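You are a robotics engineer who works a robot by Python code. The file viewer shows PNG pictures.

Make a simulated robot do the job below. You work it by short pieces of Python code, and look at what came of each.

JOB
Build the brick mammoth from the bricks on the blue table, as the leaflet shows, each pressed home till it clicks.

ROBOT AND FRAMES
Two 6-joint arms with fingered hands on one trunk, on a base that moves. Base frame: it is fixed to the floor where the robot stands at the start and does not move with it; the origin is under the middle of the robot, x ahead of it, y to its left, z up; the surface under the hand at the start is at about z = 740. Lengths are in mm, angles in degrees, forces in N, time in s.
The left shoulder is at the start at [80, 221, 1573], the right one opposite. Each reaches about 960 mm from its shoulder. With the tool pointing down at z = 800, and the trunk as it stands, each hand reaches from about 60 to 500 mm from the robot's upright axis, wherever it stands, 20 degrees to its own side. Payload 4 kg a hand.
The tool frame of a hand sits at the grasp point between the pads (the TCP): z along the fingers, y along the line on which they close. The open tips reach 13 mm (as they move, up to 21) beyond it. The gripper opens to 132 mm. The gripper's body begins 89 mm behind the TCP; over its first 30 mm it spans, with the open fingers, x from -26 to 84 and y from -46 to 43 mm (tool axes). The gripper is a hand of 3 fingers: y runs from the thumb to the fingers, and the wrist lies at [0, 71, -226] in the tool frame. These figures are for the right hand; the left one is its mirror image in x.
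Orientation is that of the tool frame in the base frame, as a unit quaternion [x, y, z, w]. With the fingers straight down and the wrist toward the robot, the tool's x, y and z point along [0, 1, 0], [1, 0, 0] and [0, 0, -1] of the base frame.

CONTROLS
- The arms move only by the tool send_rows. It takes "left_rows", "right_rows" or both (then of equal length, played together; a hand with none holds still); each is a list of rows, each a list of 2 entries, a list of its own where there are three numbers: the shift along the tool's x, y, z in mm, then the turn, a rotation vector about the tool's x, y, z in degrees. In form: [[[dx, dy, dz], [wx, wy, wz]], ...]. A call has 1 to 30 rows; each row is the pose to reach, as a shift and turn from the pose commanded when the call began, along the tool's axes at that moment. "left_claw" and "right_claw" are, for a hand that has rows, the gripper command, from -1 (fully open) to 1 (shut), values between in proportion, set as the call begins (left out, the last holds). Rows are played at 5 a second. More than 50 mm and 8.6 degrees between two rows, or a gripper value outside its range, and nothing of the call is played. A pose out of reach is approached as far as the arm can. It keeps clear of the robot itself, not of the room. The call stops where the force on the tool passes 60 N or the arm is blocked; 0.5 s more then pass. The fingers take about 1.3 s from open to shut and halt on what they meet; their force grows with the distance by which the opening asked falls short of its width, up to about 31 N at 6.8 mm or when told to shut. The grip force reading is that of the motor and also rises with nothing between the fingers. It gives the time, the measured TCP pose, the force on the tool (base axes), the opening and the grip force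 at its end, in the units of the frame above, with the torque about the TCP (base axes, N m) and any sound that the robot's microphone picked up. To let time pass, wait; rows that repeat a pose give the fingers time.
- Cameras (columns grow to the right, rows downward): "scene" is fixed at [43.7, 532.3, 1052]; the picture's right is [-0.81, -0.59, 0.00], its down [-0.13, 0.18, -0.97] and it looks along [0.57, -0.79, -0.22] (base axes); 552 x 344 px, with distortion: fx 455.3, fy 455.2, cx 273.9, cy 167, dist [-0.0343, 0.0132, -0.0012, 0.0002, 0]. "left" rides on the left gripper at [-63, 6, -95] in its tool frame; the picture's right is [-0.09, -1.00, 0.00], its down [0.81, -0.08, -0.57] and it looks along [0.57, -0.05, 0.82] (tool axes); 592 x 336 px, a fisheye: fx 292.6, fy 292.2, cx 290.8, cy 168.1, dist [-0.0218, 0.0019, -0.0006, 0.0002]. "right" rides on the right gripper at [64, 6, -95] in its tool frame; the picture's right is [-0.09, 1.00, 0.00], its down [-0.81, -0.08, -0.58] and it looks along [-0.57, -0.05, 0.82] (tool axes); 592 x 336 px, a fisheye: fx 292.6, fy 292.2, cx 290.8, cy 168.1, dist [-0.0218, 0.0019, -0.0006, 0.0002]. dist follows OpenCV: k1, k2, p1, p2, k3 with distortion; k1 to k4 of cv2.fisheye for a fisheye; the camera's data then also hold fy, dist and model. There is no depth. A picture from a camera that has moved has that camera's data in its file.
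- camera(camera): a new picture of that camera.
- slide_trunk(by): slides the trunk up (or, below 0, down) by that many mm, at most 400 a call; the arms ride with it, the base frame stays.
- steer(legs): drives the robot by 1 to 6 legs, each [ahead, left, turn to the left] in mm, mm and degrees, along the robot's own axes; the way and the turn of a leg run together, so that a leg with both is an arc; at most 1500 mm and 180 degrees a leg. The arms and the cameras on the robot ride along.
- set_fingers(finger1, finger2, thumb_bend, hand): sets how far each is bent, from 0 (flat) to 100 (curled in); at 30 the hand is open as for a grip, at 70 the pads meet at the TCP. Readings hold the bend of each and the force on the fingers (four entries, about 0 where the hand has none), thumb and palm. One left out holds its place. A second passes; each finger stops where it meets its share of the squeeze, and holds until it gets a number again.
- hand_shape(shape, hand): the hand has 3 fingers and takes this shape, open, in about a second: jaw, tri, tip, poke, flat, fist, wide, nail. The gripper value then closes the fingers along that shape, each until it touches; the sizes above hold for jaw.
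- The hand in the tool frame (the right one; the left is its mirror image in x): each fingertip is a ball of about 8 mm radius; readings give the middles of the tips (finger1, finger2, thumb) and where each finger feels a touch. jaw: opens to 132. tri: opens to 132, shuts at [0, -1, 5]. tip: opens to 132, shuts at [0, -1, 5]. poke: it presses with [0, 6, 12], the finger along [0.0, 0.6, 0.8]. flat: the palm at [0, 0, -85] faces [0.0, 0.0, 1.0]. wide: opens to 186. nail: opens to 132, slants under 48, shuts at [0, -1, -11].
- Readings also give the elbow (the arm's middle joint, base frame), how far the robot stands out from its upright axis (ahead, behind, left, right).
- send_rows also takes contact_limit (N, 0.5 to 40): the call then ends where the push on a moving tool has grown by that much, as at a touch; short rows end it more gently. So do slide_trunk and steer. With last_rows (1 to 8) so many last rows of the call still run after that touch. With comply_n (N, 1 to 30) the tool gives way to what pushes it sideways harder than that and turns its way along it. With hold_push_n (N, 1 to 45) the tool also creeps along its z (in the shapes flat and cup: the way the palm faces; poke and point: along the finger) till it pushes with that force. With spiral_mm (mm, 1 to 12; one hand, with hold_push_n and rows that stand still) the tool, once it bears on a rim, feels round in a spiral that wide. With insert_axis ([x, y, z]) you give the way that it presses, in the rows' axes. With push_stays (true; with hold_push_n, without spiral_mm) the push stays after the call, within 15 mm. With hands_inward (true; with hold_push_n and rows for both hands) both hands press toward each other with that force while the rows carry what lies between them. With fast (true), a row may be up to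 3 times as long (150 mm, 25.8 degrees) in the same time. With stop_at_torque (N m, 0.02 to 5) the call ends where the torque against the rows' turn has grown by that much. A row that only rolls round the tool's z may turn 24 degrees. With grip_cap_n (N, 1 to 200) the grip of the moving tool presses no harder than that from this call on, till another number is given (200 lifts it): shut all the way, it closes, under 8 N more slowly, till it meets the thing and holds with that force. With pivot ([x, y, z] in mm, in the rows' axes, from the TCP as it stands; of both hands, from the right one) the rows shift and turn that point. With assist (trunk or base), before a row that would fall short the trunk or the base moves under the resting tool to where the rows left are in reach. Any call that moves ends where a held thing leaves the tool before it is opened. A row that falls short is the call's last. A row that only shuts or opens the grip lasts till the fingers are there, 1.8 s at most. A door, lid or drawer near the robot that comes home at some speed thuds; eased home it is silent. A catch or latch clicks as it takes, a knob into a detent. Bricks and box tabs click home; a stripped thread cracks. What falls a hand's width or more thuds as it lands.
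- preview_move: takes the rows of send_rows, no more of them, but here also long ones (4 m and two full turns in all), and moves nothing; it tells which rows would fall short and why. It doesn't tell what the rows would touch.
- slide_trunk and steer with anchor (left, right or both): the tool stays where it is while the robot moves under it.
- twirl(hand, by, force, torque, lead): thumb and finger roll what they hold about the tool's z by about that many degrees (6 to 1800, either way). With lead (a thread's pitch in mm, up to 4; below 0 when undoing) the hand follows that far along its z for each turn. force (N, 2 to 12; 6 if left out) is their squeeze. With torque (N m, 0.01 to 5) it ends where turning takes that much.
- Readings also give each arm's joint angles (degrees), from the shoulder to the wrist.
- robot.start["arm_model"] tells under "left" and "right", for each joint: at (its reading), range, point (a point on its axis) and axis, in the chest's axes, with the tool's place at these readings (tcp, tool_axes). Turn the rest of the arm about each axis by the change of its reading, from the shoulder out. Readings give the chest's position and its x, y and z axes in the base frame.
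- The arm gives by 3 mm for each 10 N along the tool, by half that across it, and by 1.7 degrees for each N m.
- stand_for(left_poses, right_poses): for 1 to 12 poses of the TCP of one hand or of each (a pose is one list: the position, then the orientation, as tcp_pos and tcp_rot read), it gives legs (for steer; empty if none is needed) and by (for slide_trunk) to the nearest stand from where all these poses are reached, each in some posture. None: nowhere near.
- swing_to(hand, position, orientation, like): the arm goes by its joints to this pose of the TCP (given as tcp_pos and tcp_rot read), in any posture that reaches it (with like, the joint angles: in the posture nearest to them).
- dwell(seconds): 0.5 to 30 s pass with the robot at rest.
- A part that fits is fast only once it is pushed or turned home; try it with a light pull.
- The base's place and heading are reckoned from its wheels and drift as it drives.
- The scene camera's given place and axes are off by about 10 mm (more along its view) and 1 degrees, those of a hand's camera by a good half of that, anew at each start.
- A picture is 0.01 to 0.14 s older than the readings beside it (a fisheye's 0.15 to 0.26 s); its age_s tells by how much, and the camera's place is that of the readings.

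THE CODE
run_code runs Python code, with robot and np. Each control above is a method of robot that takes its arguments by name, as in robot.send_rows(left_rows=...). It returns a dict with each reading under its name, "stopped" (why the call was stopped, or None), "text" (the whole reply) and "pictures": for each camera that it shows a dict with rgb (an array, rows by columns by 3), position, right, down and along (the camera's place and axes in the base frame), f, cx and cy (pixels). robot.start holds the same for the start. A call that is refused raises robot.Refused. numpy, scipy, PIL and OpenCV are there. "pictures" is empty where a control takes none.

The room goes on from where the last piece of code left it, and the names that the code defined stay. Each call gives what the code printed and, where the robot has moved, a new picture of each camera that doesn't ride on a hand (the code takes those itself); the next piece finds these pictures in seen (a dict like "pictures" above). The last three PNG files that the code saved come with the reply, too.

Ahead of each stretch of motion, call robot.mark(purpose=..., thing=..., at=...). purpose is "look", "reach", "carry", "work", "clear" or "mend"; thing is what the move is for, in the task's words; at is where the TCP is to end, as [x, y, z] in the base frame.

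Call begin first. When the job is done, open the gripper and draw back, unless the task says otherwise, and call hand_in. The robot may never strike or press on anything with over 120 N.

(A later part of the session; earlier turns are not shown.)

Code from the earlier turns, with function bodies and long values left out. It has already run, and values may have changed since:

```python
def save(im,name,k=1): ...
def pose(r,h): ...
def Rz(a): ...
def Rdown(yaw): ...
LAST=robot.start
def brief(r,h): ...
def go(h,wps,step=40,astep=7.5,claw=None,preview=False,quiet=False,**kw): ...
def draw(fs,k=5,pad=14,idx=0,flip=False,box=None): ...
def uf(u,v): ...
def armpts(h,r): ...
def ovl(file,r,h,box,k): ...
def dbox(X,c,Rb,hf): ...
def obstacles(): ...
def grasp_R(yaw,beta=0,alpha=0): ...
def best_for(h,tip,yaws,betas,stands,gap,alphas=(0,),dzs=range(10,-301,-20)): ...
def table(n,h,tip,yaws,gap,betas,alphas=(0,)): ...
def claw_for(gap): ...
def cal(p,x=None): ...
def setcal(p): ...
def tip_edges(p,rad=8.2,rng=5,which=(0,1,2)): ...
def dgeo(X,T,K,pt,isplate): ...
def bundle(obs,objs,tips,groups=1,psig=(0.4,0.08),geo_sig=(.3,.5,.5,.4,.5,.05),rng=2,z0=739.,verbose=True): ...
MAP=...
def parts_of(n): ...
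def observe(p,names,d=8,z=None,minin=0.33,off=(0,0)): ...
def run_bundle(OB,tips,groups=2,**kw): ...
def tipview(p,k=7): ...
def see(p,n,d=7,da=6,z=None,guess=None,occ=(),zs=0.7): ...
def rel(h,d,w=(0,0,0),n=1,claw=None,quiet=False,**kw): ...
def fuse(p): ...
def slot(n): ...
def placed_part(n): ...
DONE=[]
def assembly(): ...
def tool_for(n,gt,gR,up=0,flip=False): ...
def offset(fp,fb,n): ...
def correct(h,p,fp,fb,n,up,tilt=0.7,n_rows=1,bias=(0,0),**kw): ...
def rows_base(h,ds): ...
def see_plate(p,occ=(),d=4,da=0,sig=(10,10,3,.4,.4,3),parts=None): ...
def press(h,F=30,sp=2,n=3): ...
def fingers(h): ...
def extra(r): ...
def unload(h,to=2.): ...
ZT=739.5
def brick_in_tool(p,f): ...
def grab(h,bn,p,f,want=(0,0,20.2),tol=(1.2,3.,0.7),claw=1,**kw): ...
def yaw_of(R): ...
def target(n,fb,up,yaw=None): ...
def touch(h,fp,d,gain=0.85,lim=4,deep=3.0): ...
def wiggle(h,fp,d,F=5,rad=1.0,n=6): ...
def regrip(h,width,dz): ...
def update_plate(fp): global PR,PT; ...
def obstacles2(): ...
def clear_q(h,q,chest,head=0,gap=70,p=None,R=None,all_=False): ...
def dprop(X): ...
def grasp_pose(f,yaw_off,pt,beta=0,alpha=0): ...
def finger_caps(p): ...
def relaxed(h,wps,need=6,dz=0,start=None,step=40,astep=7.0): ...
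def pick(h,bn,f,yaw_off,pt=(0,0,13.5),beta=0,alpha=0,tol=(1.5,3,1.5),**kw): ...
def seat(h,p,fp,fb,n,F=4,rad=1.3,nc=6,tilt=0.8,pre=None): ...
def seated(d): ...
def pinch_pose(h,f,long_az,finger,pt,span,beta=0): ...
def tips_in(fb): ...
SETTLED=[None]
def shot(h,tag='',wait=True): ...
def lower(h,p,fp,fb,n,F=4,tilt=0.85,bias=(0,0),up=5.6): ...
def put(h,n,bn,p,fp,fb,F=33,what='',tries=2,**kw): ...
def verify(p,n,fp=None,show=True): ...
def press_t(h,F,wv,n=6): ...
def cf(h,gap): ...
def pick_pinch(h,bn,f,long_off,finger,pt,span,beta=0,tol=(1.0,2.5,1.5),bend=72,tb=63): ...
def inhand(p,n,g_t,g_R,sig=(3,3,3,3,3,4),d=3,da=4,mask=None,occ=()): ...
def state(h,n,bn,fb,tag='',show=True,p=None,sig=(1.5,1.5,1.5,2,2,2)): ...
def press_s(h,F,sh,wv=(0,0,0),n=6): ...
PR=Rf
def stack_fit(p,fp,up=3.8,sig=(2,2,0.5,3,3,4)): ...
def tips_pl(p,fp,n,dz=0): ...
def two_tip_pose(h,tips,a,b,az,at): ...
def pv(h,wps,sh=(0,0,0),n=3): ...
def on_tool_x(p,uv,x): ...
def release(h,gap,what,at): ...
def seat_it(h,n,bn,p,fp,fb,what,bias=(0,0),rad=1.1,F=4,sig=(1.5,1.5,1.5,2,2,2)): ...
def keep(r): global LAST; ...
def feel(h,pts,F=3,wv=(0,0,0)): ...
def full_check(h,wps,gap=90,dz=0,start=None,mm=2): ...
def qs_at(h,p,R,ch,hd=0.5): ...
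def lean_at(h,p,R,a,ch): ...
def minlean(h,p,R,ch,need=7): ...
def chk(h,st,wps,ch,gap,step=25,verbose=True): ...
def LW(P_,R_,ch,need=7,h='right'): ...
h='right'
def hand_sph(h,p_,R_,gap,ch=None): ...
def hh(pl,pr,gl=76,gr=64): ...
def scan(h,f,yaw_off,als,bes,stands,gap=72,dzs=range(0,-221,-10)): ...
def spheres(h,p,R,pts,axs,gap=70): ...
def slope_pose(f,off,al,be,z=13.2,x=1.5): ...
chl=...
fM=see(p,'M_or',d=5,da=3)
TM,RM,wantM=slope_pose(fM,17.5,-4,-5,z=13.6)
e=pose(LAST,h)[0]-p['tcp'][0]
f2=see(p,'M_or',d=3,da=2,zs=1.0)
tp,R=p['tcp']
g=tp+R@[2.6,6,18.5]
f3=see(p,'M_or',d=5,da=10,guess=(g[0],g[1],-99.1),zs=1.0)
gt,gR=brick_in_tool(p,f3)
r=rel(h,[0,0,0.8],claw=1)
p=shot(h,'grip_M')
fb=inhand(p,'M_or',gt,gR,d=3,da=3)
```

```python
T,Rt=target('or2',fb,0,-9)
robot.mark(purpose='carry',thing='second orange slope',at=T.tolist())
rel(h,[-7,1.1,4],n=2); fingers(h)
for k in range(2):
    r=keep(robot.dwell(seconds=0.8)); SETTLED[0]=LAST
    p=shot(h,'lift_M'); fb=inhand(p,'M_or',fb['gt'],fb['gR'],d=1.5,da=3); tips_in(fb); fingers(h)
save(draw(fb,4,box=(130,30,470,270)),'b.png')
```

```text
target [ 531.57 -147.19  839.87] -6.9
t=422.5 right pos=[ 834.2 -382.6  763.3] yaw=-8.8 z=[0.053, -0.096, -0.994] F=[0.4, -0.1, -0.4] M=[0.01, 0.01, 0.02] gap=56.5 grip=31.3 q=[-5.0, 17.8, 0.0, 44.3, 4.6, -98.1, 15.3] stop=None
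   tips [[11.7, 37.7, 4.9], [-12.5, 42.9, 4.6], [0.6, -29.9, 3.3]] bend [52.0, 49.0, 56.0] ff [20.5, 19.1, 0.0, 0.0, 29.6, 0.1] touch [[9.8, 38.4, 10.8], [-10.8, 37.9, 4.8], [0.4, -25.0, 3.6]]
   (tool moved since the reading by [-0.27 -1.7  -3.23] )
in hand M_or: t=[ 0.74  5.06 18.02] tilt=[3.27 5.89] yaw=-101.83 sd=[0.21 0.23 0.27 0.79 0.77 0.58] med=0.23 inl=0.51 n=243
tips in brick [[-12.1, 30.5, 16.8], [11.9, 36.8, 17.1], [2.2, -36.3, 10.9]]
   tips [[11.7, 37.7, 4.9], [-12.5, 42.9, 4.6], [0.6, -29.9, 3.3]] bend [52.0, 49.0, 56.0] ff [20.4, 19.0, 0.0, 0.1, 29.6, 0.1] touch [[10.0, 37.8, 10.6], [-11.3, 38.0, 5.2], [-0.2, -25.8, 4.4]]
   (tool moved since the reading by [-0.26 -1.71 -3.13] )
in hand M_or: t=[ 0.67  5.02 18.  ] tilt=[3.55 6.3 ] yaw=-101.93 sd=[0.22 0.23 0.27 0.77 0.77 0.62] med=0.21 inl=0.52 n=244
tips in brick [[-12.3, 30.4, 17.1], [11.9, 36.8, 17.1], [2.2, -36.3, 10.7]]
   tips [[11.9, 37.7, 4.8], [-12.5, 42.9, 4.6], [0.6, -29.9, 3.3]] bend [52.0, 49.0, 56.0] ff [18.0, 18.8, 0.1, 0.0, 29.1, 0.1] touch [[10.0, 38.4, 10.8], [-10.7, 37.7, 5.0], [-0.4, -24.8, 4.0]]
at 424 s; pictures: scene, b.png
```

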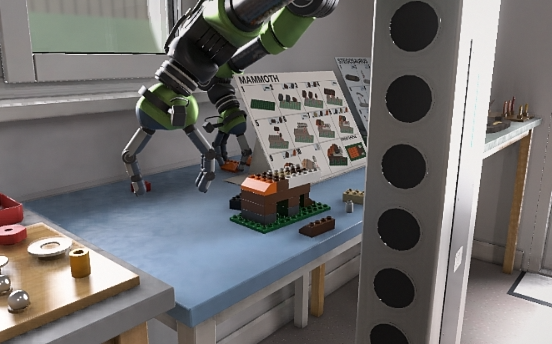

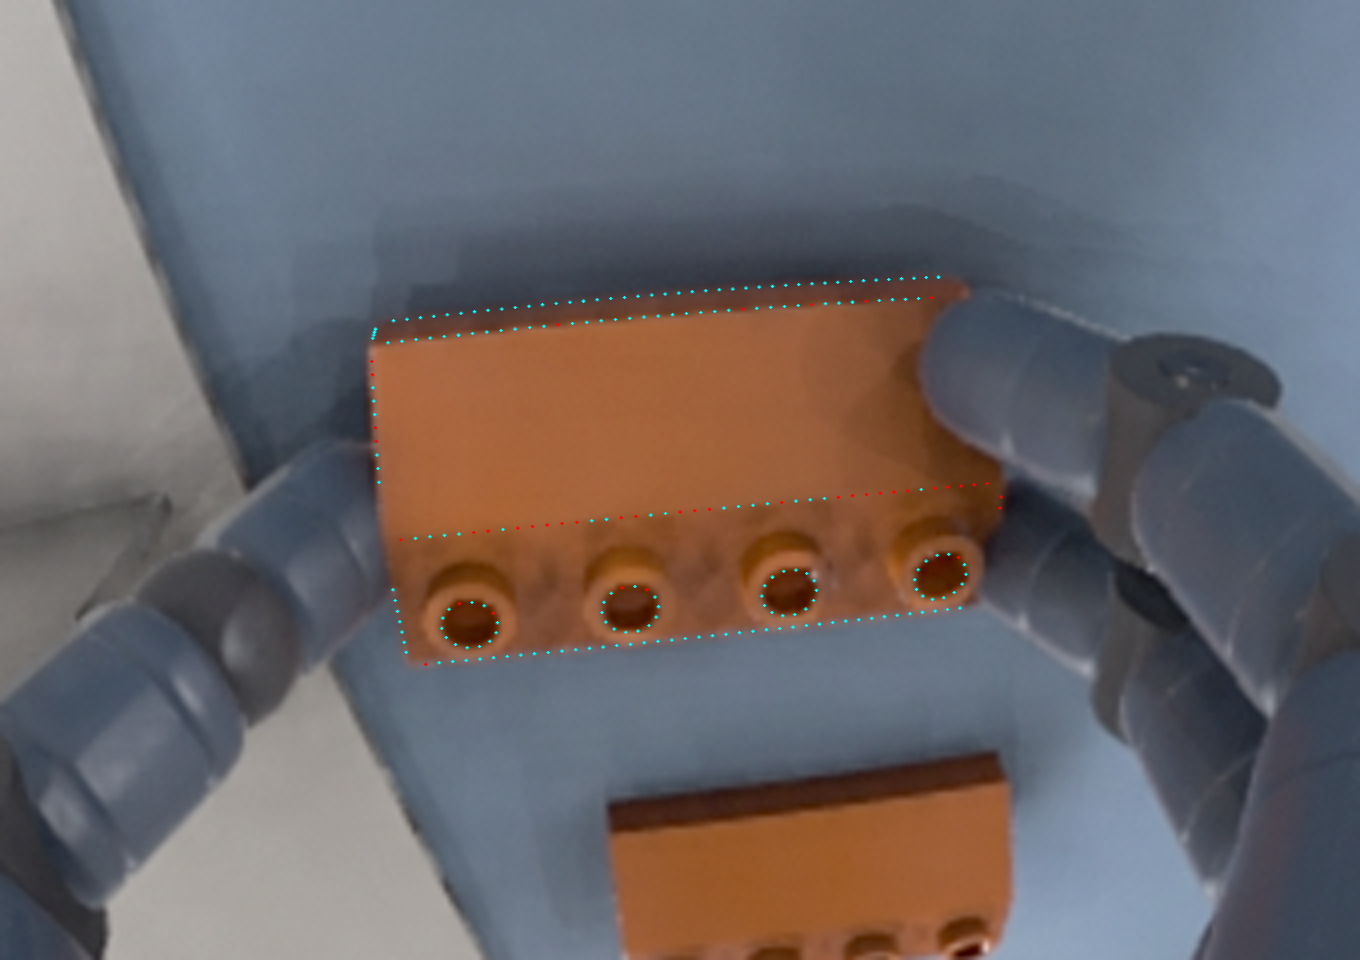

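```python
robot.mark(purpose='mend',thing='second orange slope',at=[835,-385,757])
r=rel(h,[0,0,-4.5],n=3,contact_limit=1.5)
r=keep(robot.set_fingers(hand='right',finger1=46,finger2=46,thumb_bend=53)); brief(r,h); fingers(h)
p=shot(h,'down_M'); f3=see(p,'M_or',d=5,da=4,guess=(fb['t'][0],fb['t'][1],fb['yaw']),zs=1.0); tips_in(f3)
TM,RM,wantM=slope_pose(f3,3,-2,-7,z=12.0,x=2.2); print(TM,clear_q(h,qs_at(h,TM,RM,chl),chl,0.5,(78,56),all_=True))
save(draw(f3,2,box=(0,0,592,336)),'a.png')
```

```text
t=425.2 right pos=[ 832.9 -384.6  763.1] yaw=-8.8 z=[0.053, -0.096, -0.994] F=[0.2, -0.4, -0.4] M=[0.01, 0.0, 0.02] gap=56.1 grip=30.5 q=[-4.9, 17.9, 0.0, 44.1, 4.5, -98.0, 15.2] stop=stopped in row 3 (right hand): the force on the tool changed by as much as was asked; the commanded pose now lies on the row's line, as far along as the tool got
t=426.3 right pos=[ 832.4 -383.5  762. ] yaw=-8.8 z=[0.053, -0.096, -0.994] F=[-0.1, 0.0, -0.1] M=[-0.04, 0.0, 0.02] gap=72.4 grip=0.1 q=[-4.9, 17.9, 0.0, 43.9, 4.5, -97.9, 15.2] stop=None
   tips [[11.2, 49.2, 5.7], [-12.4, 48.1, 5.9], [0.0, -37.1, 4.6]] bend [45.0, 46.0, 53.0] ff [0.0, 0.0, 0.0, 0.0, 0.1, 0.0] touch None
M_or: t=[ 841.49 -380.99  740.11] yaw=-103.06 dx=[-0.34 -0.03  0.61  0.01 -0.02  0.87] sd=[0.09 0.15 0.21 0.19 0.19 0.25] med=0.27 inl=0.53 n=267
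tips in brick [[-9.6, 40.2, 18.2], [14.6, 41.7, 19.3], [8.5, -44.1, 13.8]]
[ 838.04 -381.82  756.46] {'leaflet': (34, 25), 'sill': (1, 15), 'wall2': (52, 15), 'foot': (12, 8), 'prop': (8, 10)}
at 427 s; pictures: scene, a.png
```

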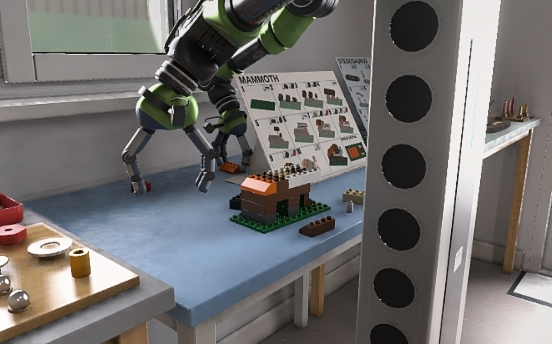

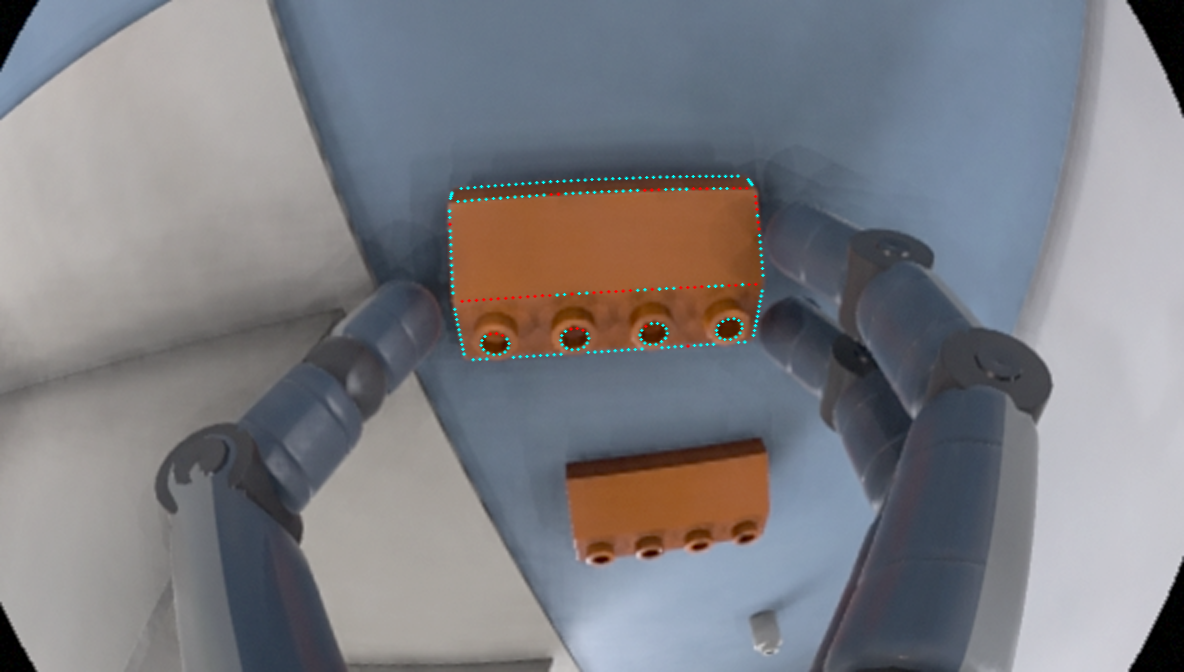

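```python
MAP['M_or']=(*f3['t'][:2],f3['yaw']); tp,R=p['tcp']; e=pose(LAST,h)[0]-tp
Rn=grasp_R(-9.5,-6.5,-1.7); B0=np.array([*f3['t'][:2],ZT]); Rb=Rz(f3['yaw'])
Tn=B0+Rb@[2.4,40.5,13.2]-Rn@[0,48.5,5.2]
print(Tn,Tn-tp,clear_q(h,qs_at(h,Tn,Rn,chl),chl,0.5,(80,58),all_=True)); print(((Tn+np.array([[12,38,5.2],[-12,38,5.2],[0,-36,4.2]])@Rn.T-B0)@Rb).round(1))
r=go(h,[(Tn+e,Rn)],step=4,contact_limit=4); extra(r)
p=shot(h,'pre_M2'); f3=see(p,'M_or',d=3,da=2,zs=0.7); tips_in(f3); print(clear_q(h,np.array(LAST['right_joint angles']),chl,0.5,(80,58),all_=True))
```

```text
[ 832.51 -384.03  756.43] [-0.49  0.47 -4.57] {'leaflet': (29, 25), 'sill': (5, 15), 'wall2': (57, 15), 'foot': (6, 8), 'prop': (2, 10)}
[[ -8.8  29.3  11.5]
 [ 15.   30.8  14.2]
 [  7.8 -43.8  11.7]]
t=428.0 right pos=[ 833.4 -383.9  756.4] yaw=-9.4 z=[0.013, -0.117, -0.993] F=[-0.2, 0.5, 0.5] M=[0.01, -0.01, 0.01] gap=71.2 grip=0.1 q=[-5.5, 21.9, 0.0, 36.0, 4.5, -96.3, 16.6] stop=None
M_or: t=[ 840.81 -381.4   740.01] yaw=-103.05 dx=[ 0.32  0.59  0.51  0.02 -0.03  0.01] sd=[0.09 0.15 0.2  0.19 0.19 0.26] med=0.37 inl=0.49 n=263
tips in brick [[-10.4, 41.0, 11.2], [13.7, 42.2, 12.9], [6.6, -43.6, 10.2]]
{'leaflet': (28, 25), 'sill': (7, 15), 'wall2': (59, 15), 'foot': (7, 8), 'prop': (2, 10)}
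at 429 s; pictures: scene
```

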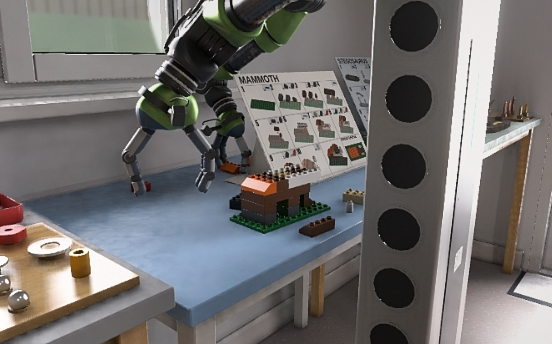

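```python
gt,gR=brick_in_tool(p,f3)
r=rel(h,[0,0,0],claw=1); extra(r); fingers(h)
robot.mark(purpose='carry',thing='second orange slope',at=T.tolist())
rel(h,[2,0,7],n=2)
p=shot(h,'grip_M2'); fb=inhand(p,'M_or',gt*[1,0.6,1],gR,d=3,da=4.5); tips_in(fb); fingers(h); save(draw(fb,4,box=(130,30,470,270)),'b.png')
```

```text
brick in tool [ 5.19  6.51 15.65]
t=429.4 right pos=[ 833.4 -383.8  756.4] yaw=-9.5 z=[0.011, -0.119, -0.993] F=[-0.6, 0.0, 0.1] M=[0.01, 0.0, 0.02] gap=59.8 grip=31.1 q=[-5.5, 21.9, 0.0, 36.0, 4.5, -96.3, 16.6] stop=None
   tips [[12.2, 44.0, 5.1], [-12.1, 43.4, 5.5], [0.3, -32.8, 3.8]] bend [48.0, 49.0, 55.0] ff [2.9, 3.1, 0.1, 0.1, 6.2, 0.0] touch [[11.7, 38.2, 5.6], [-11.3, 37.0, 4.9], [0.8, -26.7, 4.9]]
t=430.3 right pos=[ 833.9 -381.2  763.7] yaw=-9.5 z=[0.011, -0.119, -0.993] F=[-0.6, -0.3, 0.3] M=[-0.01, -0.01, 0.05] gap=58.9 grip=30.9 q=[-5.5, 20.5, 0.0, 39.7, 4.5, -98.7, 16.8] stop=None
in hand M_or: t=[ 5.16  5.83 14.9 ] tilt=[ 0.5  -1.25] yaw=-101.94 sd=[0.14 0.22 0.23 0.84 0.7  0.54] med=0.24 inl=0.54 n=243
tips in brick [[-9.9, 37.4, 10.4], [13.8, 36.6, 13.9], [4.9, -38.1, 11.7]]
   tips [[12.2, 44.0, 5.1], [-11.7, 42.4, 4.7], [0.2, -31.9, 2.1]] bend [48.0, 49.0, 55.0] ff [15.5, 15.0, 0.0, 0.1, 30.5, 0.0] touch [[11.7, 38.2, 5.0], [-10.9, 38.2, 5.4], [-0.4, -25.0, 3.0]]
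at 431 s; pictures: scene, b.png
```

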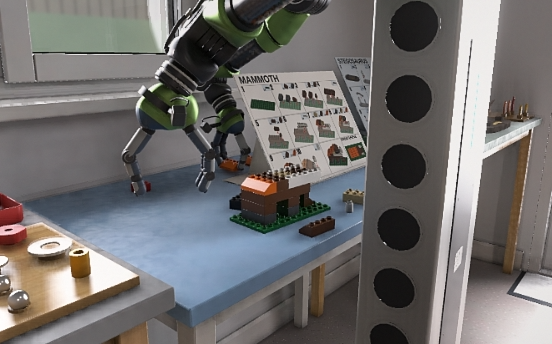

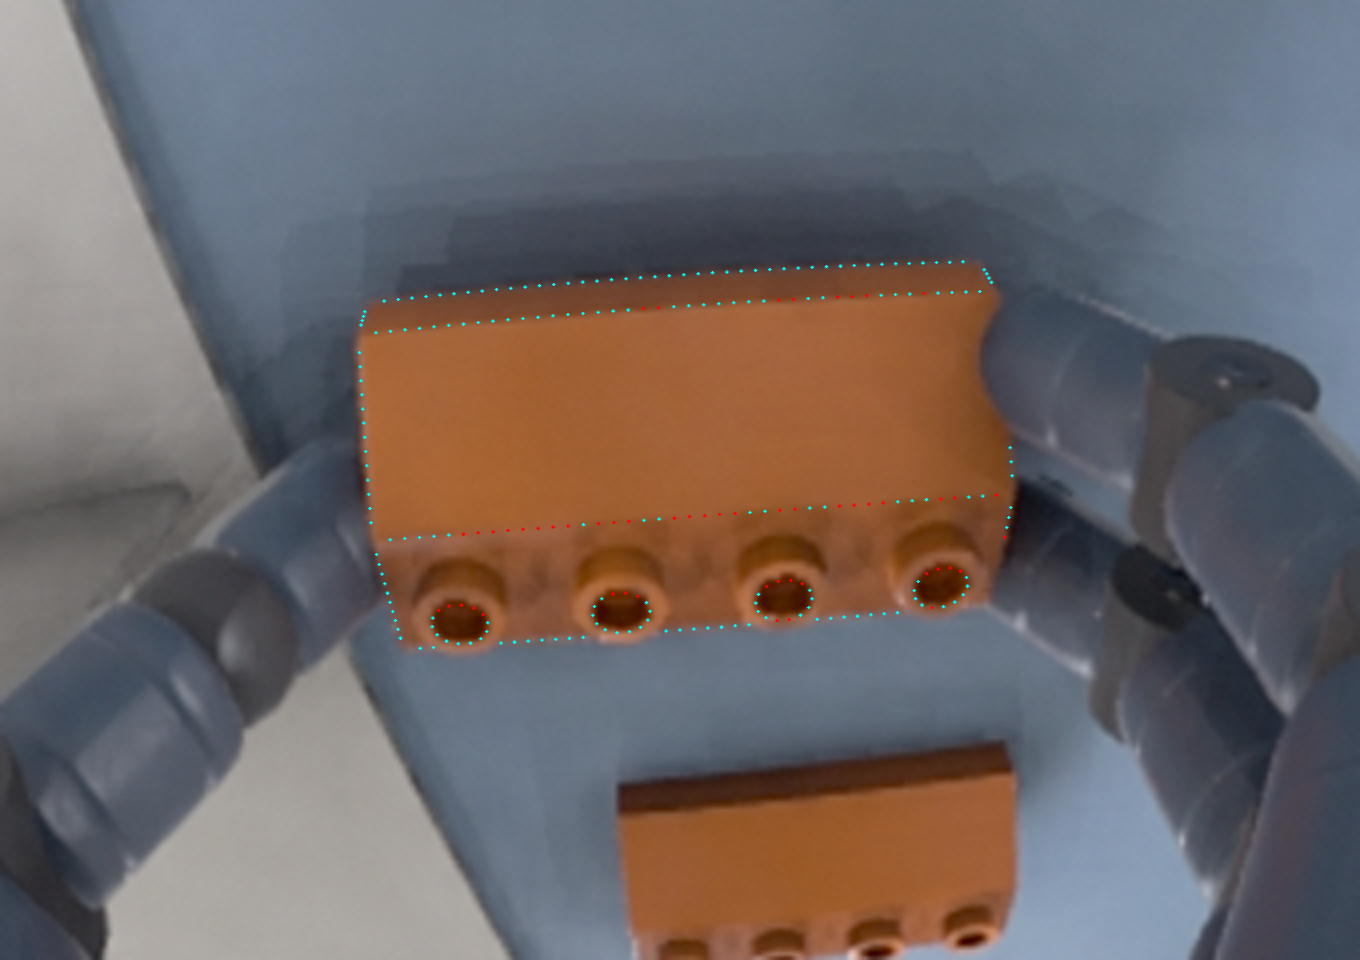

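```python
T,Rt=target('or2',fb,0,-9); chl=np.array(LAST['chest position'],float); p0,R0=pose(LAST,h)
B=[(p0+[6,2,30],lean_at(h,p0,R0,3,chl)),LW((848,-300,830),R0,chl,10),LW((840,-215,842),R0,chl,10),LW((760,-160,862),Rt,chl,10),LW((630,-148,872),Rt,chl,10),(T+PR@[0,14,26],Rt),(T+[0,0,9],Rt)]
mm,worst=chk(h,(p0,R0),B,chl,(74,50),step=30); r=go(h,B,preview=True); print(hh(pose(LAST,'left'),(T+[0,0,9],Rt)))
if 'every row' in r['text'] and mm>3 and worst[0]>3:
    r=go(h,B,step=40); extra(r)
    p,fp,fb,d,w=state(h,'or2','M_or',fb); tips_in(fb)
```

```text
target [ 530.95 -149.14  837.89] -6.6
13/13pr 10/23pr 9/39pr 10/38si 10/37si 10/39si 10/43si 10/54si 10/61le 10/67le 10/78le 10/83le 9/91le 9/97le 9/102le 10/105le 9/108le 9/114le 11/121le 13/123le | q [ -63.   -9.    0.   91.   34. -101.   74.]
15 every row is in reach
right fingertips at the last pose, as now bent (base frame): [[576.0, -146.0, 843.0], [572.0, -170.0, 846.0], [500.0, -149.0, 843.0]]
46.61924216441379
t=434.4 right pos=[ 529.4 -153.   848.7] yaw=-6.5 z=[0.026, -0.14, -0.99] F=[0.1, -0.1, -0.4] M=[0.0, -0.02, -0.02] gap=58.8 grip=31.0 q=[-63.7, -8.8, 0.0, 91.8, 33.6, -101.8, 74.8] stop=None
plate: t=[ 531.11 -179.48  739.48] yaw=-99.26 dx=[ 0.02 -0.29 -0.02 -0.01  0.1  -0.19] sd=[0.2  0.2  0.14 0.11 0.15 0.06] med=0.36 inl=0.50 n=737
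in hand M_or: t=[ 5.26  5.84 15.09] tilt=[0.3  0.33] yaw=-98.97 sd=[0.14 0.22 0.22 0.83 0.67 0.52] med=0.26 inl=0.54 n=243
offset i,j,up [3.17 0.56 9.95] turn [-0.15 -0.35  0.29]
tips in brick [[-9.8, 37.3, 10.7], [13.9, 36.6, 14.1], [5.0, -38.1, 11.9]]
at 435 s; pictures: scene, a.png
```

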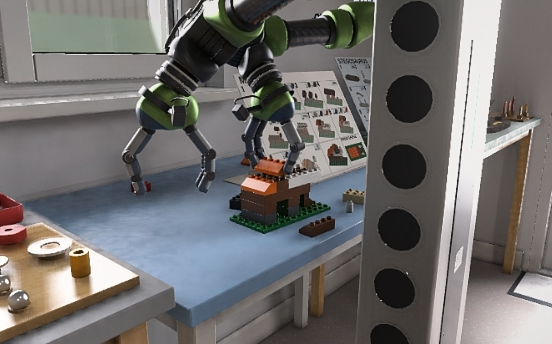

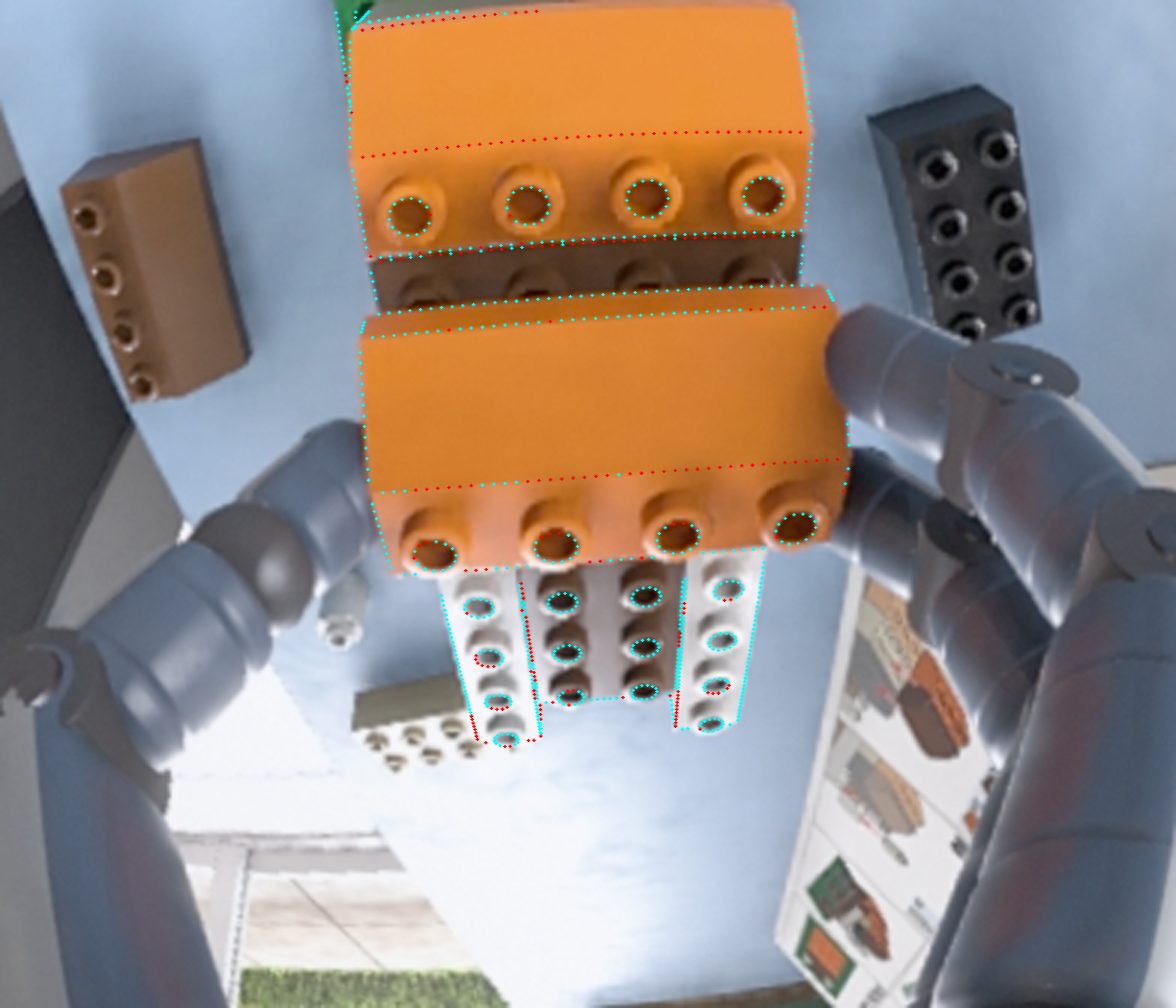

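```python
p,fp,fb,d,w=seat_it(h,'or2','M_or',p,fp,fb,'second orange slope')
if seated(d):
    r=press_s(h,33,[0,0,0])
    p,fp,fb,d,w=state(h,'or2','M_or',fb); tips_in(fb)
```

```text
offset i,j,up [3.17 0.56 9.95] turn [-0.15 -0.35  0.29]
offset i,j,up [3.17 0.56 9.95] turn [-0.15 -0.35  0.29]
t=436.2 right pos=[ 529.5 -148.8  841.5] yaw=-6.4 z=[0.03, -0.136, -0.99] F=[-0.1, -0.8, 0.5] M=[-0.01, 0.03, 0.0] gap=58.5 grip=31.1 q=[-64.2, -8.3, 0.0, 90.3, 33.4, -100.4, 74.4] stop=None
plate: t=[ 530.9  -178.36  739.25] yaw=-99.19 dx=[-0.22 -0.48 -0.25  0.04  0.09  0.06] sd=[0.16 0.15 0.11 0.1  0.12 0.06] med=0.33 inl=0.48 n=991
in hand M_or: t=[ 5.22  5.72 14.99] tilt=[-0.17  0.  ] yaw=-98.99 sd=[0.14 0.21 0.23 0.81 0.69 0.52] med=0.26 inl=0.54 n=243
offset i,j,up [ 0.01 -0.03  3.56] turn [ 0.26 -0.    0.21]
SEATED
   !! 438.1 heard: click
t=438.1 right pos=[ 529.  -149.4  835.8] yaw=-6.5 z=[0.038, -0.132, -0.991] F=[-3.7, -5.3, 31.0] M=[-0.04, -0.28, -0.03] gap=59.5 grip=30.9 q=[-64.4, -8.1, 0.0, 88.9, 33.1, -99.1, 74.0] stop=None
   > heard: click
   tips [[12.0, 46.0, 3.8], [-11.7, 43.9, 4.5], [0.5, -29.1, 1.5]] bend [48.0, 48.0, 55.0] ff [16.8, 17.0, 0.0, 0.0, 36.5, 0.1] touch [[12.0, 40.1, 4.3], [-11.1, 38.4, 4.0], [-0.1, -23.3, 2.0]]
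plate: t=[ 531.45 -178.72  739.7 ] yaw=-99.22 dx=[-0.25  0.43  0.2  -0.07  0.02 -0.03] sd=[0.15 0.15 0.1  0.1  0.11 0.05] med=0.31 inl=0.49 n=1025
in hand M_or: t=[ 4.73  6.56 13.1 ] tilt=[-0.57 -0.18] yaw=-98.65 sd=[0.13 0.27 0.23 0.82 0.7  0.66] med=0.27 inl=0.48 n=201
offset i,j,up [ 0.35 -0.02 -0.26] turn [0.55 0.33 0.57]
tips in brick [[-9.9, 38.7, 9.9], [13.7, 37.4, 12.3], [4.0, -36.0, 10.5]]
at 438 s; pictures: scene, a.png
```

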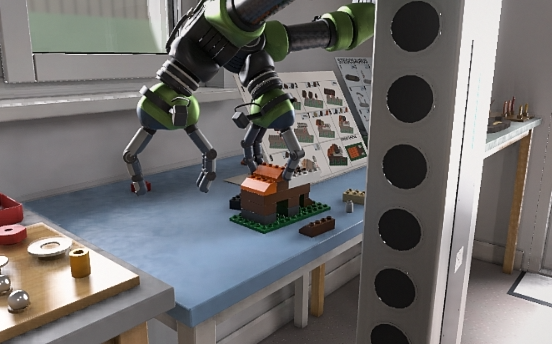

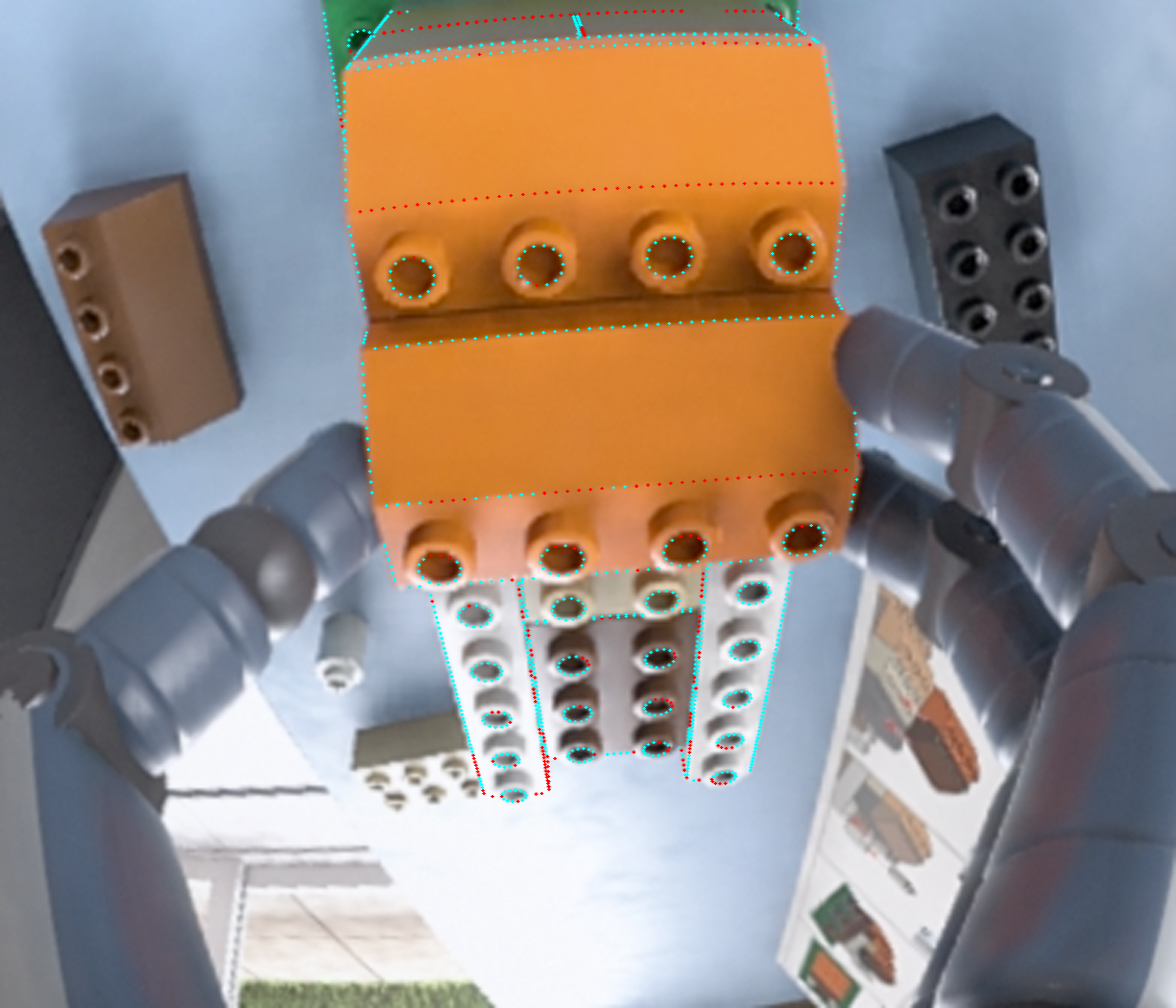

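```python
DONE.append('or2'); update_plate(fp)
MAP['tan24']=(443.5,-345.5,95.7); p0,R0=pose(LAST,h)
up=[(p0+[0,0,30],R0)]
Wt=up+[((490,-250,868),Rdown(0)),((446,-338,825),Rdown(5.7)),((443.5,-345,795),Rdown(5.7))]
full_check(h,Wt+[((443.5,-345,759),Rdown(5.7))],76); r=go(h,Wt+[((443.5,-345,759),Rdown(5.7))],preview=True)
Wb=up+[((600,-170,868),Rdown(-50)),((632,-177,830),Rdown(-78.4)),((630.6,-177.3,759),Rdown(-78.4))]
full_check(h,Wb,76); r=go(h,Wb,preview=True)
Ws=[((500,-60,880),Rdown(-110)),((436,-140,820),Rdown(-100)),((432,-146,757),Rdown(-100))]
full_check('left',Ws,76); r=go('left',Ws,preview=True)
```

```text
right 12/126le 11/115le 10/104le 10/103le 12/107le 15/110le 18/110le 22/92fo 25/83fo | last q [-49. -33.   0.  91.  27. -90.  36.] OK
9 every row is in reach
right fingertips at the last pose, as now bent (base frame): [[488.0, -328.0, 744.0], [489.0, -352.0, 743.0], [415.0, -347.0, 747.0]]
right 13/125le 13/121le 16/109le 19/98le 22/87le 25/77le 29/68le 33/60le 38/52le 43/46le 49/41le 50/35le 52/28le 53/26le | last q [-40. -12.   0.  78.  45. -54.  96.] OK
14 every row is in reach
right fingertips at the last pose, as now bent (base frame): [[652.0, -219.0, 743.0], [629.0, -223.0, 742.0], [626.0, -149.0, 745.0]]
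left 22/109gr 23/140gr 12/170gr 3/201gr -1/215le -2/201le -2/190fo 0/181fo 6/172fo 9/169fo | last q [ -97.  -14.    0.   79.   -2. -106.   -3.] NOT OK
10 left hand would fall short: row 5, 6, 7 (row 5: joint 5 at its end (1 is at the shoulder); short by 7.0 mm and 1.0 degrees; another posture of the arm reaches the last pose; with assist the robot looks for a place from which the rows are in reach)
left fingertips at the last pose, as now bent (base frame): [[413.0, -188.0, 754.0], [437.0, -192.0, 754.0], [441.0, -98.0, 755.0]]
at 438 s; pictures: scene
```

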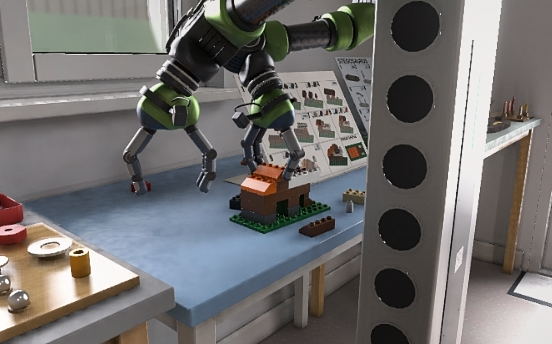

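```python
release(h,86,'second orange slope',p0+[0,0,30]); fingers(h)
p0,R0=pose(LAST,h); go(h,[(p0+[1,2,30],R0)],quiet=True)
robot.mark(purpose='reach',thing='tan 2x4 brick',at=[443.5,-345,760])
r=go(h,[((490,-250,866),Rdown(0)),((446,-336,822),Rdown(5.7)),((443.5,-344,795),Rdown(5.7))],claw=cf(h,77)); extra(r); fingers(h)
p=shot(h,'over_tan24'); f=see(p,'tan24'); fF=see(p,'F_rd',guess=(433,-275,0)); save(draw([f,fF],2,box=(0,0,592,336)),'a.png')
```

```text
t=439.0 right pos=[ 530.5 -148.4  836.7] yaw=-6.4 z=[0.035, -0.132, -0.991] F=[-2.0, 0.4, 2.6] M=[0.01, -0.16, 0.03] gap=59.5 grip=30.9 q=[-64.2, -8.3, 0.0, 89.6, 33.2, -99.5, 74.0] stop=None
   tips [[11.8, 53.1, 4.8], [-12.2, 53.7, 4.9], [-0.8, -50.9, 3.8]] bend [43.0, 43.0, 45.0] ff [0.0, 0.0, 0.0, 0.0, 0.1, 0.0] touch None
t=443.7 right pos=[ 442.5 -346.   797.2] yaw=5.6 z=[-0.003, -0.0, -1.0] F=[0.5, -0.2, 0.1] M=[0.04, -0.01, 0.02] gap=76.8 grip=0.1 q=[-53.0, -37.1, 0.0, 100.8, 28.5, -92.8, 41.6] stop=None
   tips [[12.3, 46.3, 4.7], [-11.5, 45.5, 5.5], [-0.2, -46.7, 4.1]] bend [47.0, 47.0, 47.0] ff [0.0, 0.1, 0.0, 0.0, 0.0, 0.0] touch None
tan24: t=[ 444.91 -346.79  739.53] yaw=95.58 dx=[ 0.41 -0.29  0.03 -0.03  0.01 -0.12] sd=[0.1  0.18 0.33 0.19 0.19 0.25] med=0.19 inl=0.53 n=302
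Traceback (most recent call last):
  File "code188", line 6, in <module>
    p=shot(h,'over_tan24'); f=see(p,'tan24'); fF=see(p,'F_rd',guess=(433,-275,0)); save(draw([f,fF],2,box=(0,0,592,336)),'a.png')
                                                 ~~~^^^^^^^^^^^^^^^^^^^^^^^^^^^^^
  File "code32", line 10, in see
    t,R=search(p,pt,np.array([x,y,z or ZT]),Rz(yw),d,d,0 if rd else da,1,2,occ=occ)
        ~~~~~~^^^^^^^^^^^^^^^^^^^^^^^^^^^^^^^^^^^^^^^^^^^^^^^^^^^^^^^^^^^^^^^^^^^^^
cv2.error: OpenCV(4.12.0) /io/opencv/modules/imgproc/src/imgwarp.cpp:1703: error: (-215:Assertion failed) !_map1.empty() in function 'remap'
at 444 s; pictures: scene
```

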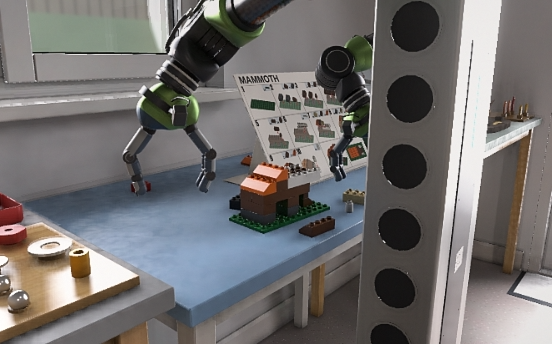

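```python
fb=pick('right','tan24',f,-90,pt=(-0.7,0,16.0),alpha=-1,tol=(1.0,2.5,1.2)); tips_in(fb)
T,Rt=target('tan24',fb,0,-9); p0,R0=pose(LAST,h)
W=[(p0+[1,1,35],R0),((462,-305,852),Rdown(0)),((505,-235,868),Rt),(T+PR@[8,0,25],Rt),(T+PR@[3,0,20],Rt),(T+PR@[3,0,9],Rt)]
ok=full_check(h,W,64); r=go(h,W,preview=True)
if ok and 'every row' in r['text'] and fb['inl']>0.4:
    robot.mark(purpose='carry',thing='tan 2x4 brick',at=T.tolist())
    r=go(h,W,step=36); extra(r)
    p,fp,fb,d,w=state(h,'tan24','tan24',fb); tips_in(fb)
```

```text
t=445.3 right pos=[ 445.6 -346.7  762.6] yaw=5.7 z=[0.019, 0.007, -1.0] F=[0.0, -0.8, -0.7] M=[0.01, -0.02, 0.02] gap=76.8 grip=0.1 q=[-52.2, -34.4, 0.0, 92.9, 27.4, -87.6, 38.4] stop=None
tan24: t=[ 443.92 -346.73  740.85] yaw=95.66 dx=[ 0.01  1.06  1.35 -0.06 -0.01  0.08] sd=[0.09 0.15 0.23 0.18 0.19 0.24] med=0.23 inl=0.48 n=300
want [ 0.7  -0.28 21.  ]
brick in tool [ 0.52 -2.   21.69]
t=447.2 right pos=[ 445.4 -347.   762.5] yaw=5.7 z=[0.019, 0.007, -1.0] F=[0.0, -0.7, -0.5] M=[-0.02, -0.03, -0.01] gap=57.1 grip=31.1 q=[-52.2, -34.4, 0.0, 92.9, 27.4, -87.6, 38.4] stop=None
   tips [[12.3, 37.7, 5.1], [-12.0, 38.5, 5.0], [0.0, -36.2, 3.8]] bend [52.0, 52.0, 52.0] ff [15.8, 15.4, 0.0, 0.0, 31.2, 0.0] touch [[11.7, 32.7, 4.9], [-12.0, 33.1, 5.1], [0.2, -31.3, 3.4]]
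in hand tan24: t=[ 0.43 -0.22 20.86] tilt=[0.98 0.77] yaw=95.73 sd=[0.18 0.23 0.28 0.44 0.54 0.36] med=0.20 inl=0.46 n=272
tips in brick [[11.5, -37.3, 17.3], [-12.8, -38.1, 17.1], [-0.6, 36.6, 15.7]]
target [ 530.78 -179.39  843.54] -9.3
right 23/95fo 19/108le 16/117le 15/113le 16/104le 16/98le 15/103le 17/99le | last q [-57. -18.   0. 100.  35. -97.  66.] OK
8 every row is in reach
right fingertips at the last pose, as now bent (base frame): [[570.0, -178.0, 846.0], [566.0, -201.0, 846.0], [495.0, -177.0, 845.0]]
t=450.2 right pos=[ 531.3 -184.8  851.7] yaw=-9.7 z=[0.039, 0.007, -0.999] F=[0.0, -0.3, 0.2] M=[-0.02, -0.02, -0.01] gap=57.1 grip=31.1 q=[-57.6, -18.1, 0.0, 100.4, 35.2, -96.6, 66.8] stop=None
plate: t=[ 533.37 -179.43  739.56] yaw=-99.16 dx=[-0.48  0.1   0.06 -0.19  0.13  0.06] sd=[0.34 0.21 0.16 0.12 0.22 0.07] med=0.34 inl=0.44 n=683
in hand tan24: t=[ 0.32 -0.21 20.86] tilt=[0.39 0.48] yaw=80.42 sd=[0.15 0.21 0.24 0.43 0.46 0.32] med=0.23 inl=0.60 n=231
offset i,j,up [ 5.41 -1.05  7.07] turn [-0.21 -0.33 -0.42]
tips in brick [[11.6, -37.2, 17.6], [-12.7, -38.0, 17.1], [-0.7, 36.7, 15.5]]
at 451 s; pictures: scene, b.png, a.png
```

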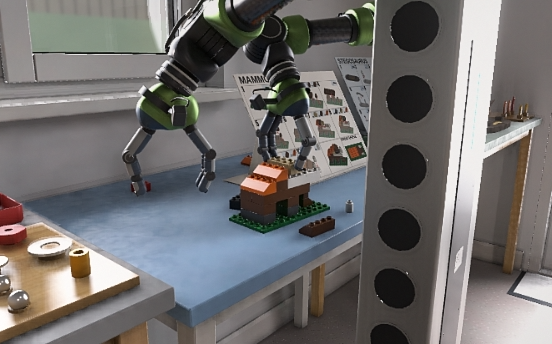

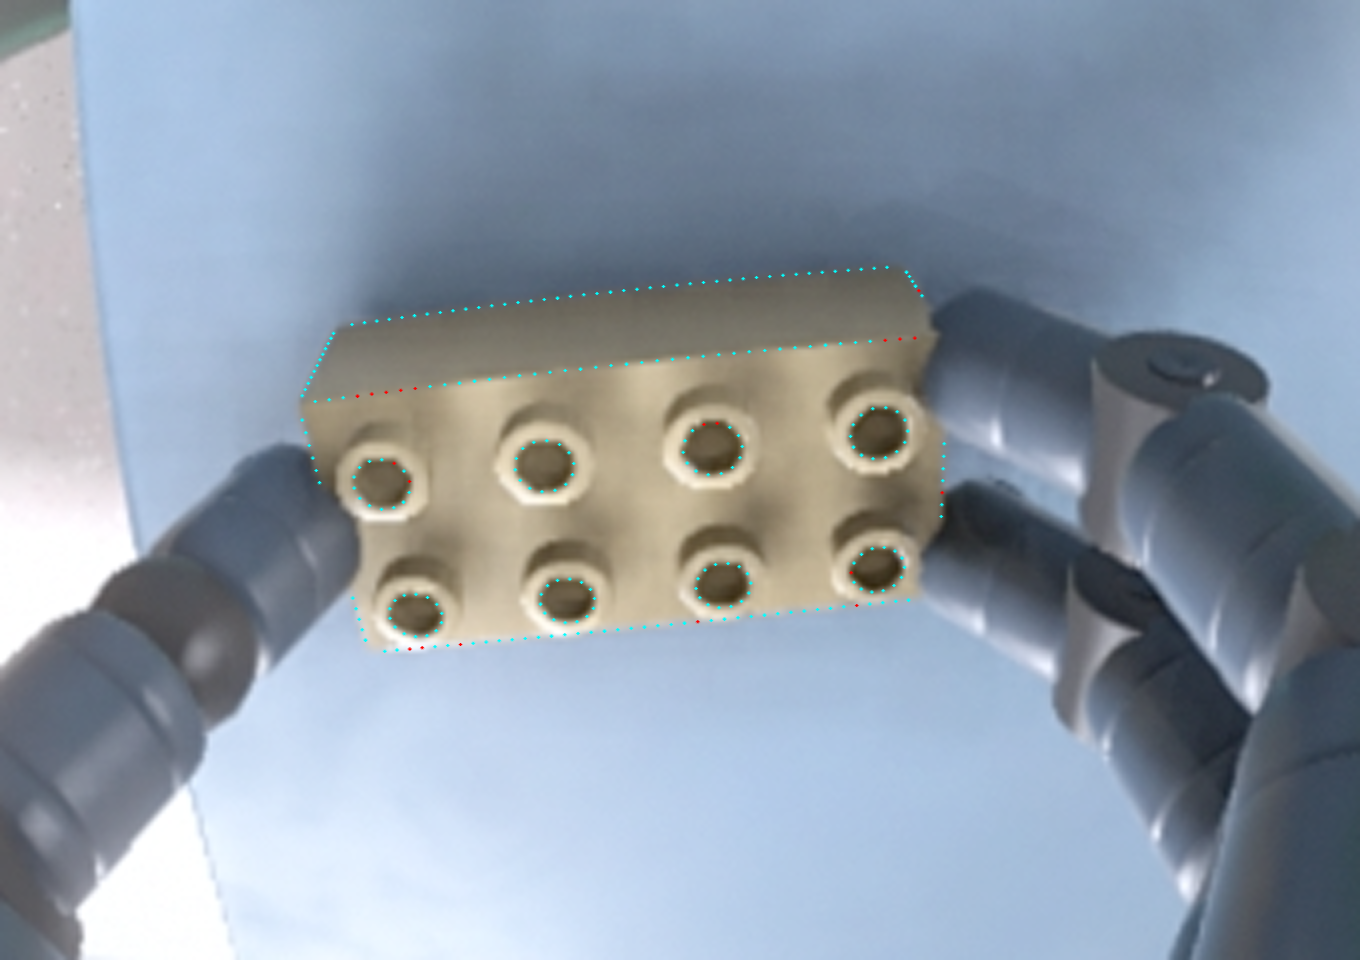

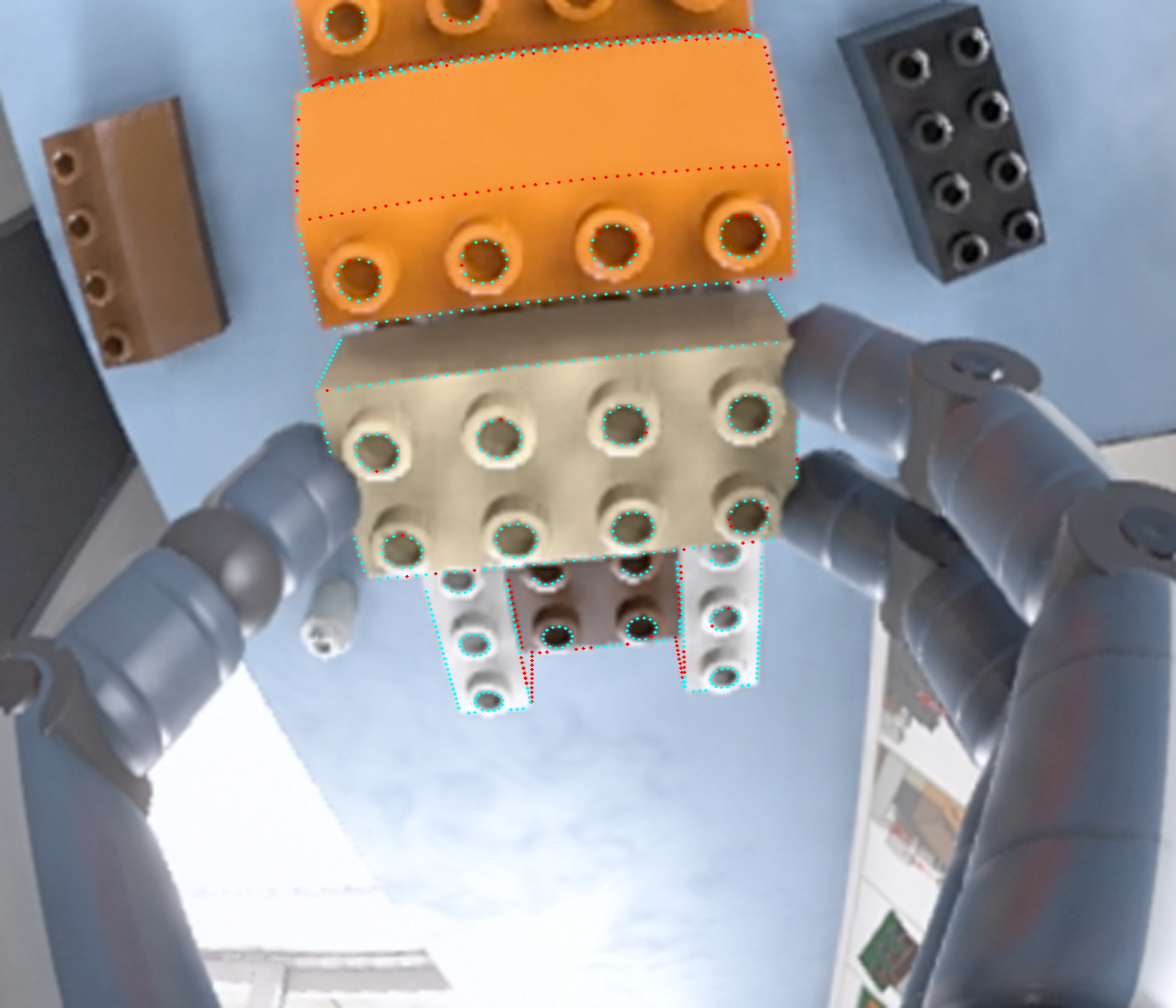

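```python
p,fp,fb,d,w=seat_it(h,'tan24','tan24',p,fp,fb,'tan 2x4 brick',bias=(0.3,0))
if seated(d):
    r=press_s(h,33,[0,0,0])
    p,fp,fb,d,w=state(h,'tan24','tan24',fb); tips_in(fb)
```

```text
offset i,j,up [ 5.41 -1.05  7.07] turn [-0.21 -0.33 -0.42]
offset i,j,up [ 5.41 -1.05  7.07] turn [-0.21 -0.33 -0.42]
t=452.0 right pos=[ 531.7 -178.6  848.2] yaw=-9.1 z=[0.039, 0.01, -0.999] F=[0.5, -1.4, 5.0] M=[-0.02, -0.01, 0.01] gap=57.1 grip=30.8 q=[-58.1, -17.0, 0.0, 98.9, 35.1, -96.3, 66.6] stop=None
plate: t=[ 532.6  -178.23  740.51] yaw=-99.18 dx=[ 0.03  0.4   1.01 -0.01  0.09 -0.02] sd=[0.32 0.22 0.15 0.13 0.21 0.06] med=0.31 inl=0.41 n=734
in hand tan24: t=[-0.06 -0.19 20.75] tilt=[0.5  1.05] yaw=80.89 sd=[0.22 0.33 0.33 0.52 0.59 0.37] med=0.22 inl=0.59 n=210
offset i,j,up [ 0.46 -0.1   3.28] turn [-0.24 -1.09  0.07]
SEATED
   !! 454.0 heard: click
t=454.0 right pos=[ 532.  -178.4  842.1] yaw=-9.1 z=[0.042, 0.015, -0.999] F=[-1.6, -5.3, 31.8] M=[-0.05, -0.05, -0.04] gap=57.8 grip=30.8 q=[-58.1, -16.8, 0.0, 97.8, 35.1, -95.4, 65.8] stop=None
   > heard: click
   tips [[11.6, 37.9, 5.0], [-11.6, 37.8, 5.2], [0.0, -36.2, 3.8]] bend [52.0, 52.0, 52.0] ff [17.8, 17.8, 0.1, 0.0, 36.5, 0.1] touch [[12.3, 33.3, 4.5], [-11.8, 33.1, 4.4], [-0.1, -29.9, 2.9]]
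plate: t=[ 533.36 -178.55  738.91] yaw=-99.09 dx=[-0.04  0.48 -0.59  0.37 -0.02  0.09] sd=[0.33 0.21 0.15 0.12 0.22 0.06] med=0.38 inl=0.35 n=797
in hand tan24: t=[-0.55  0.47 19.12] tilt=[0.49 1.12] yaw=81.04 sd=[0.23 0.35 0.36 0.58 0.6  0.42] med=0.26 inl=0.52 n=171
offset i,j,up [-0.11 -0.05  0.13] turn [-0.27 -1.55  0.13]
tips in brick [[11.4, -36.8, 16.3], [-11.7, -36.7, 15.1], [-0.0, 37.3, 13.7]]
at 454 s; pictures: scene, a.png
```

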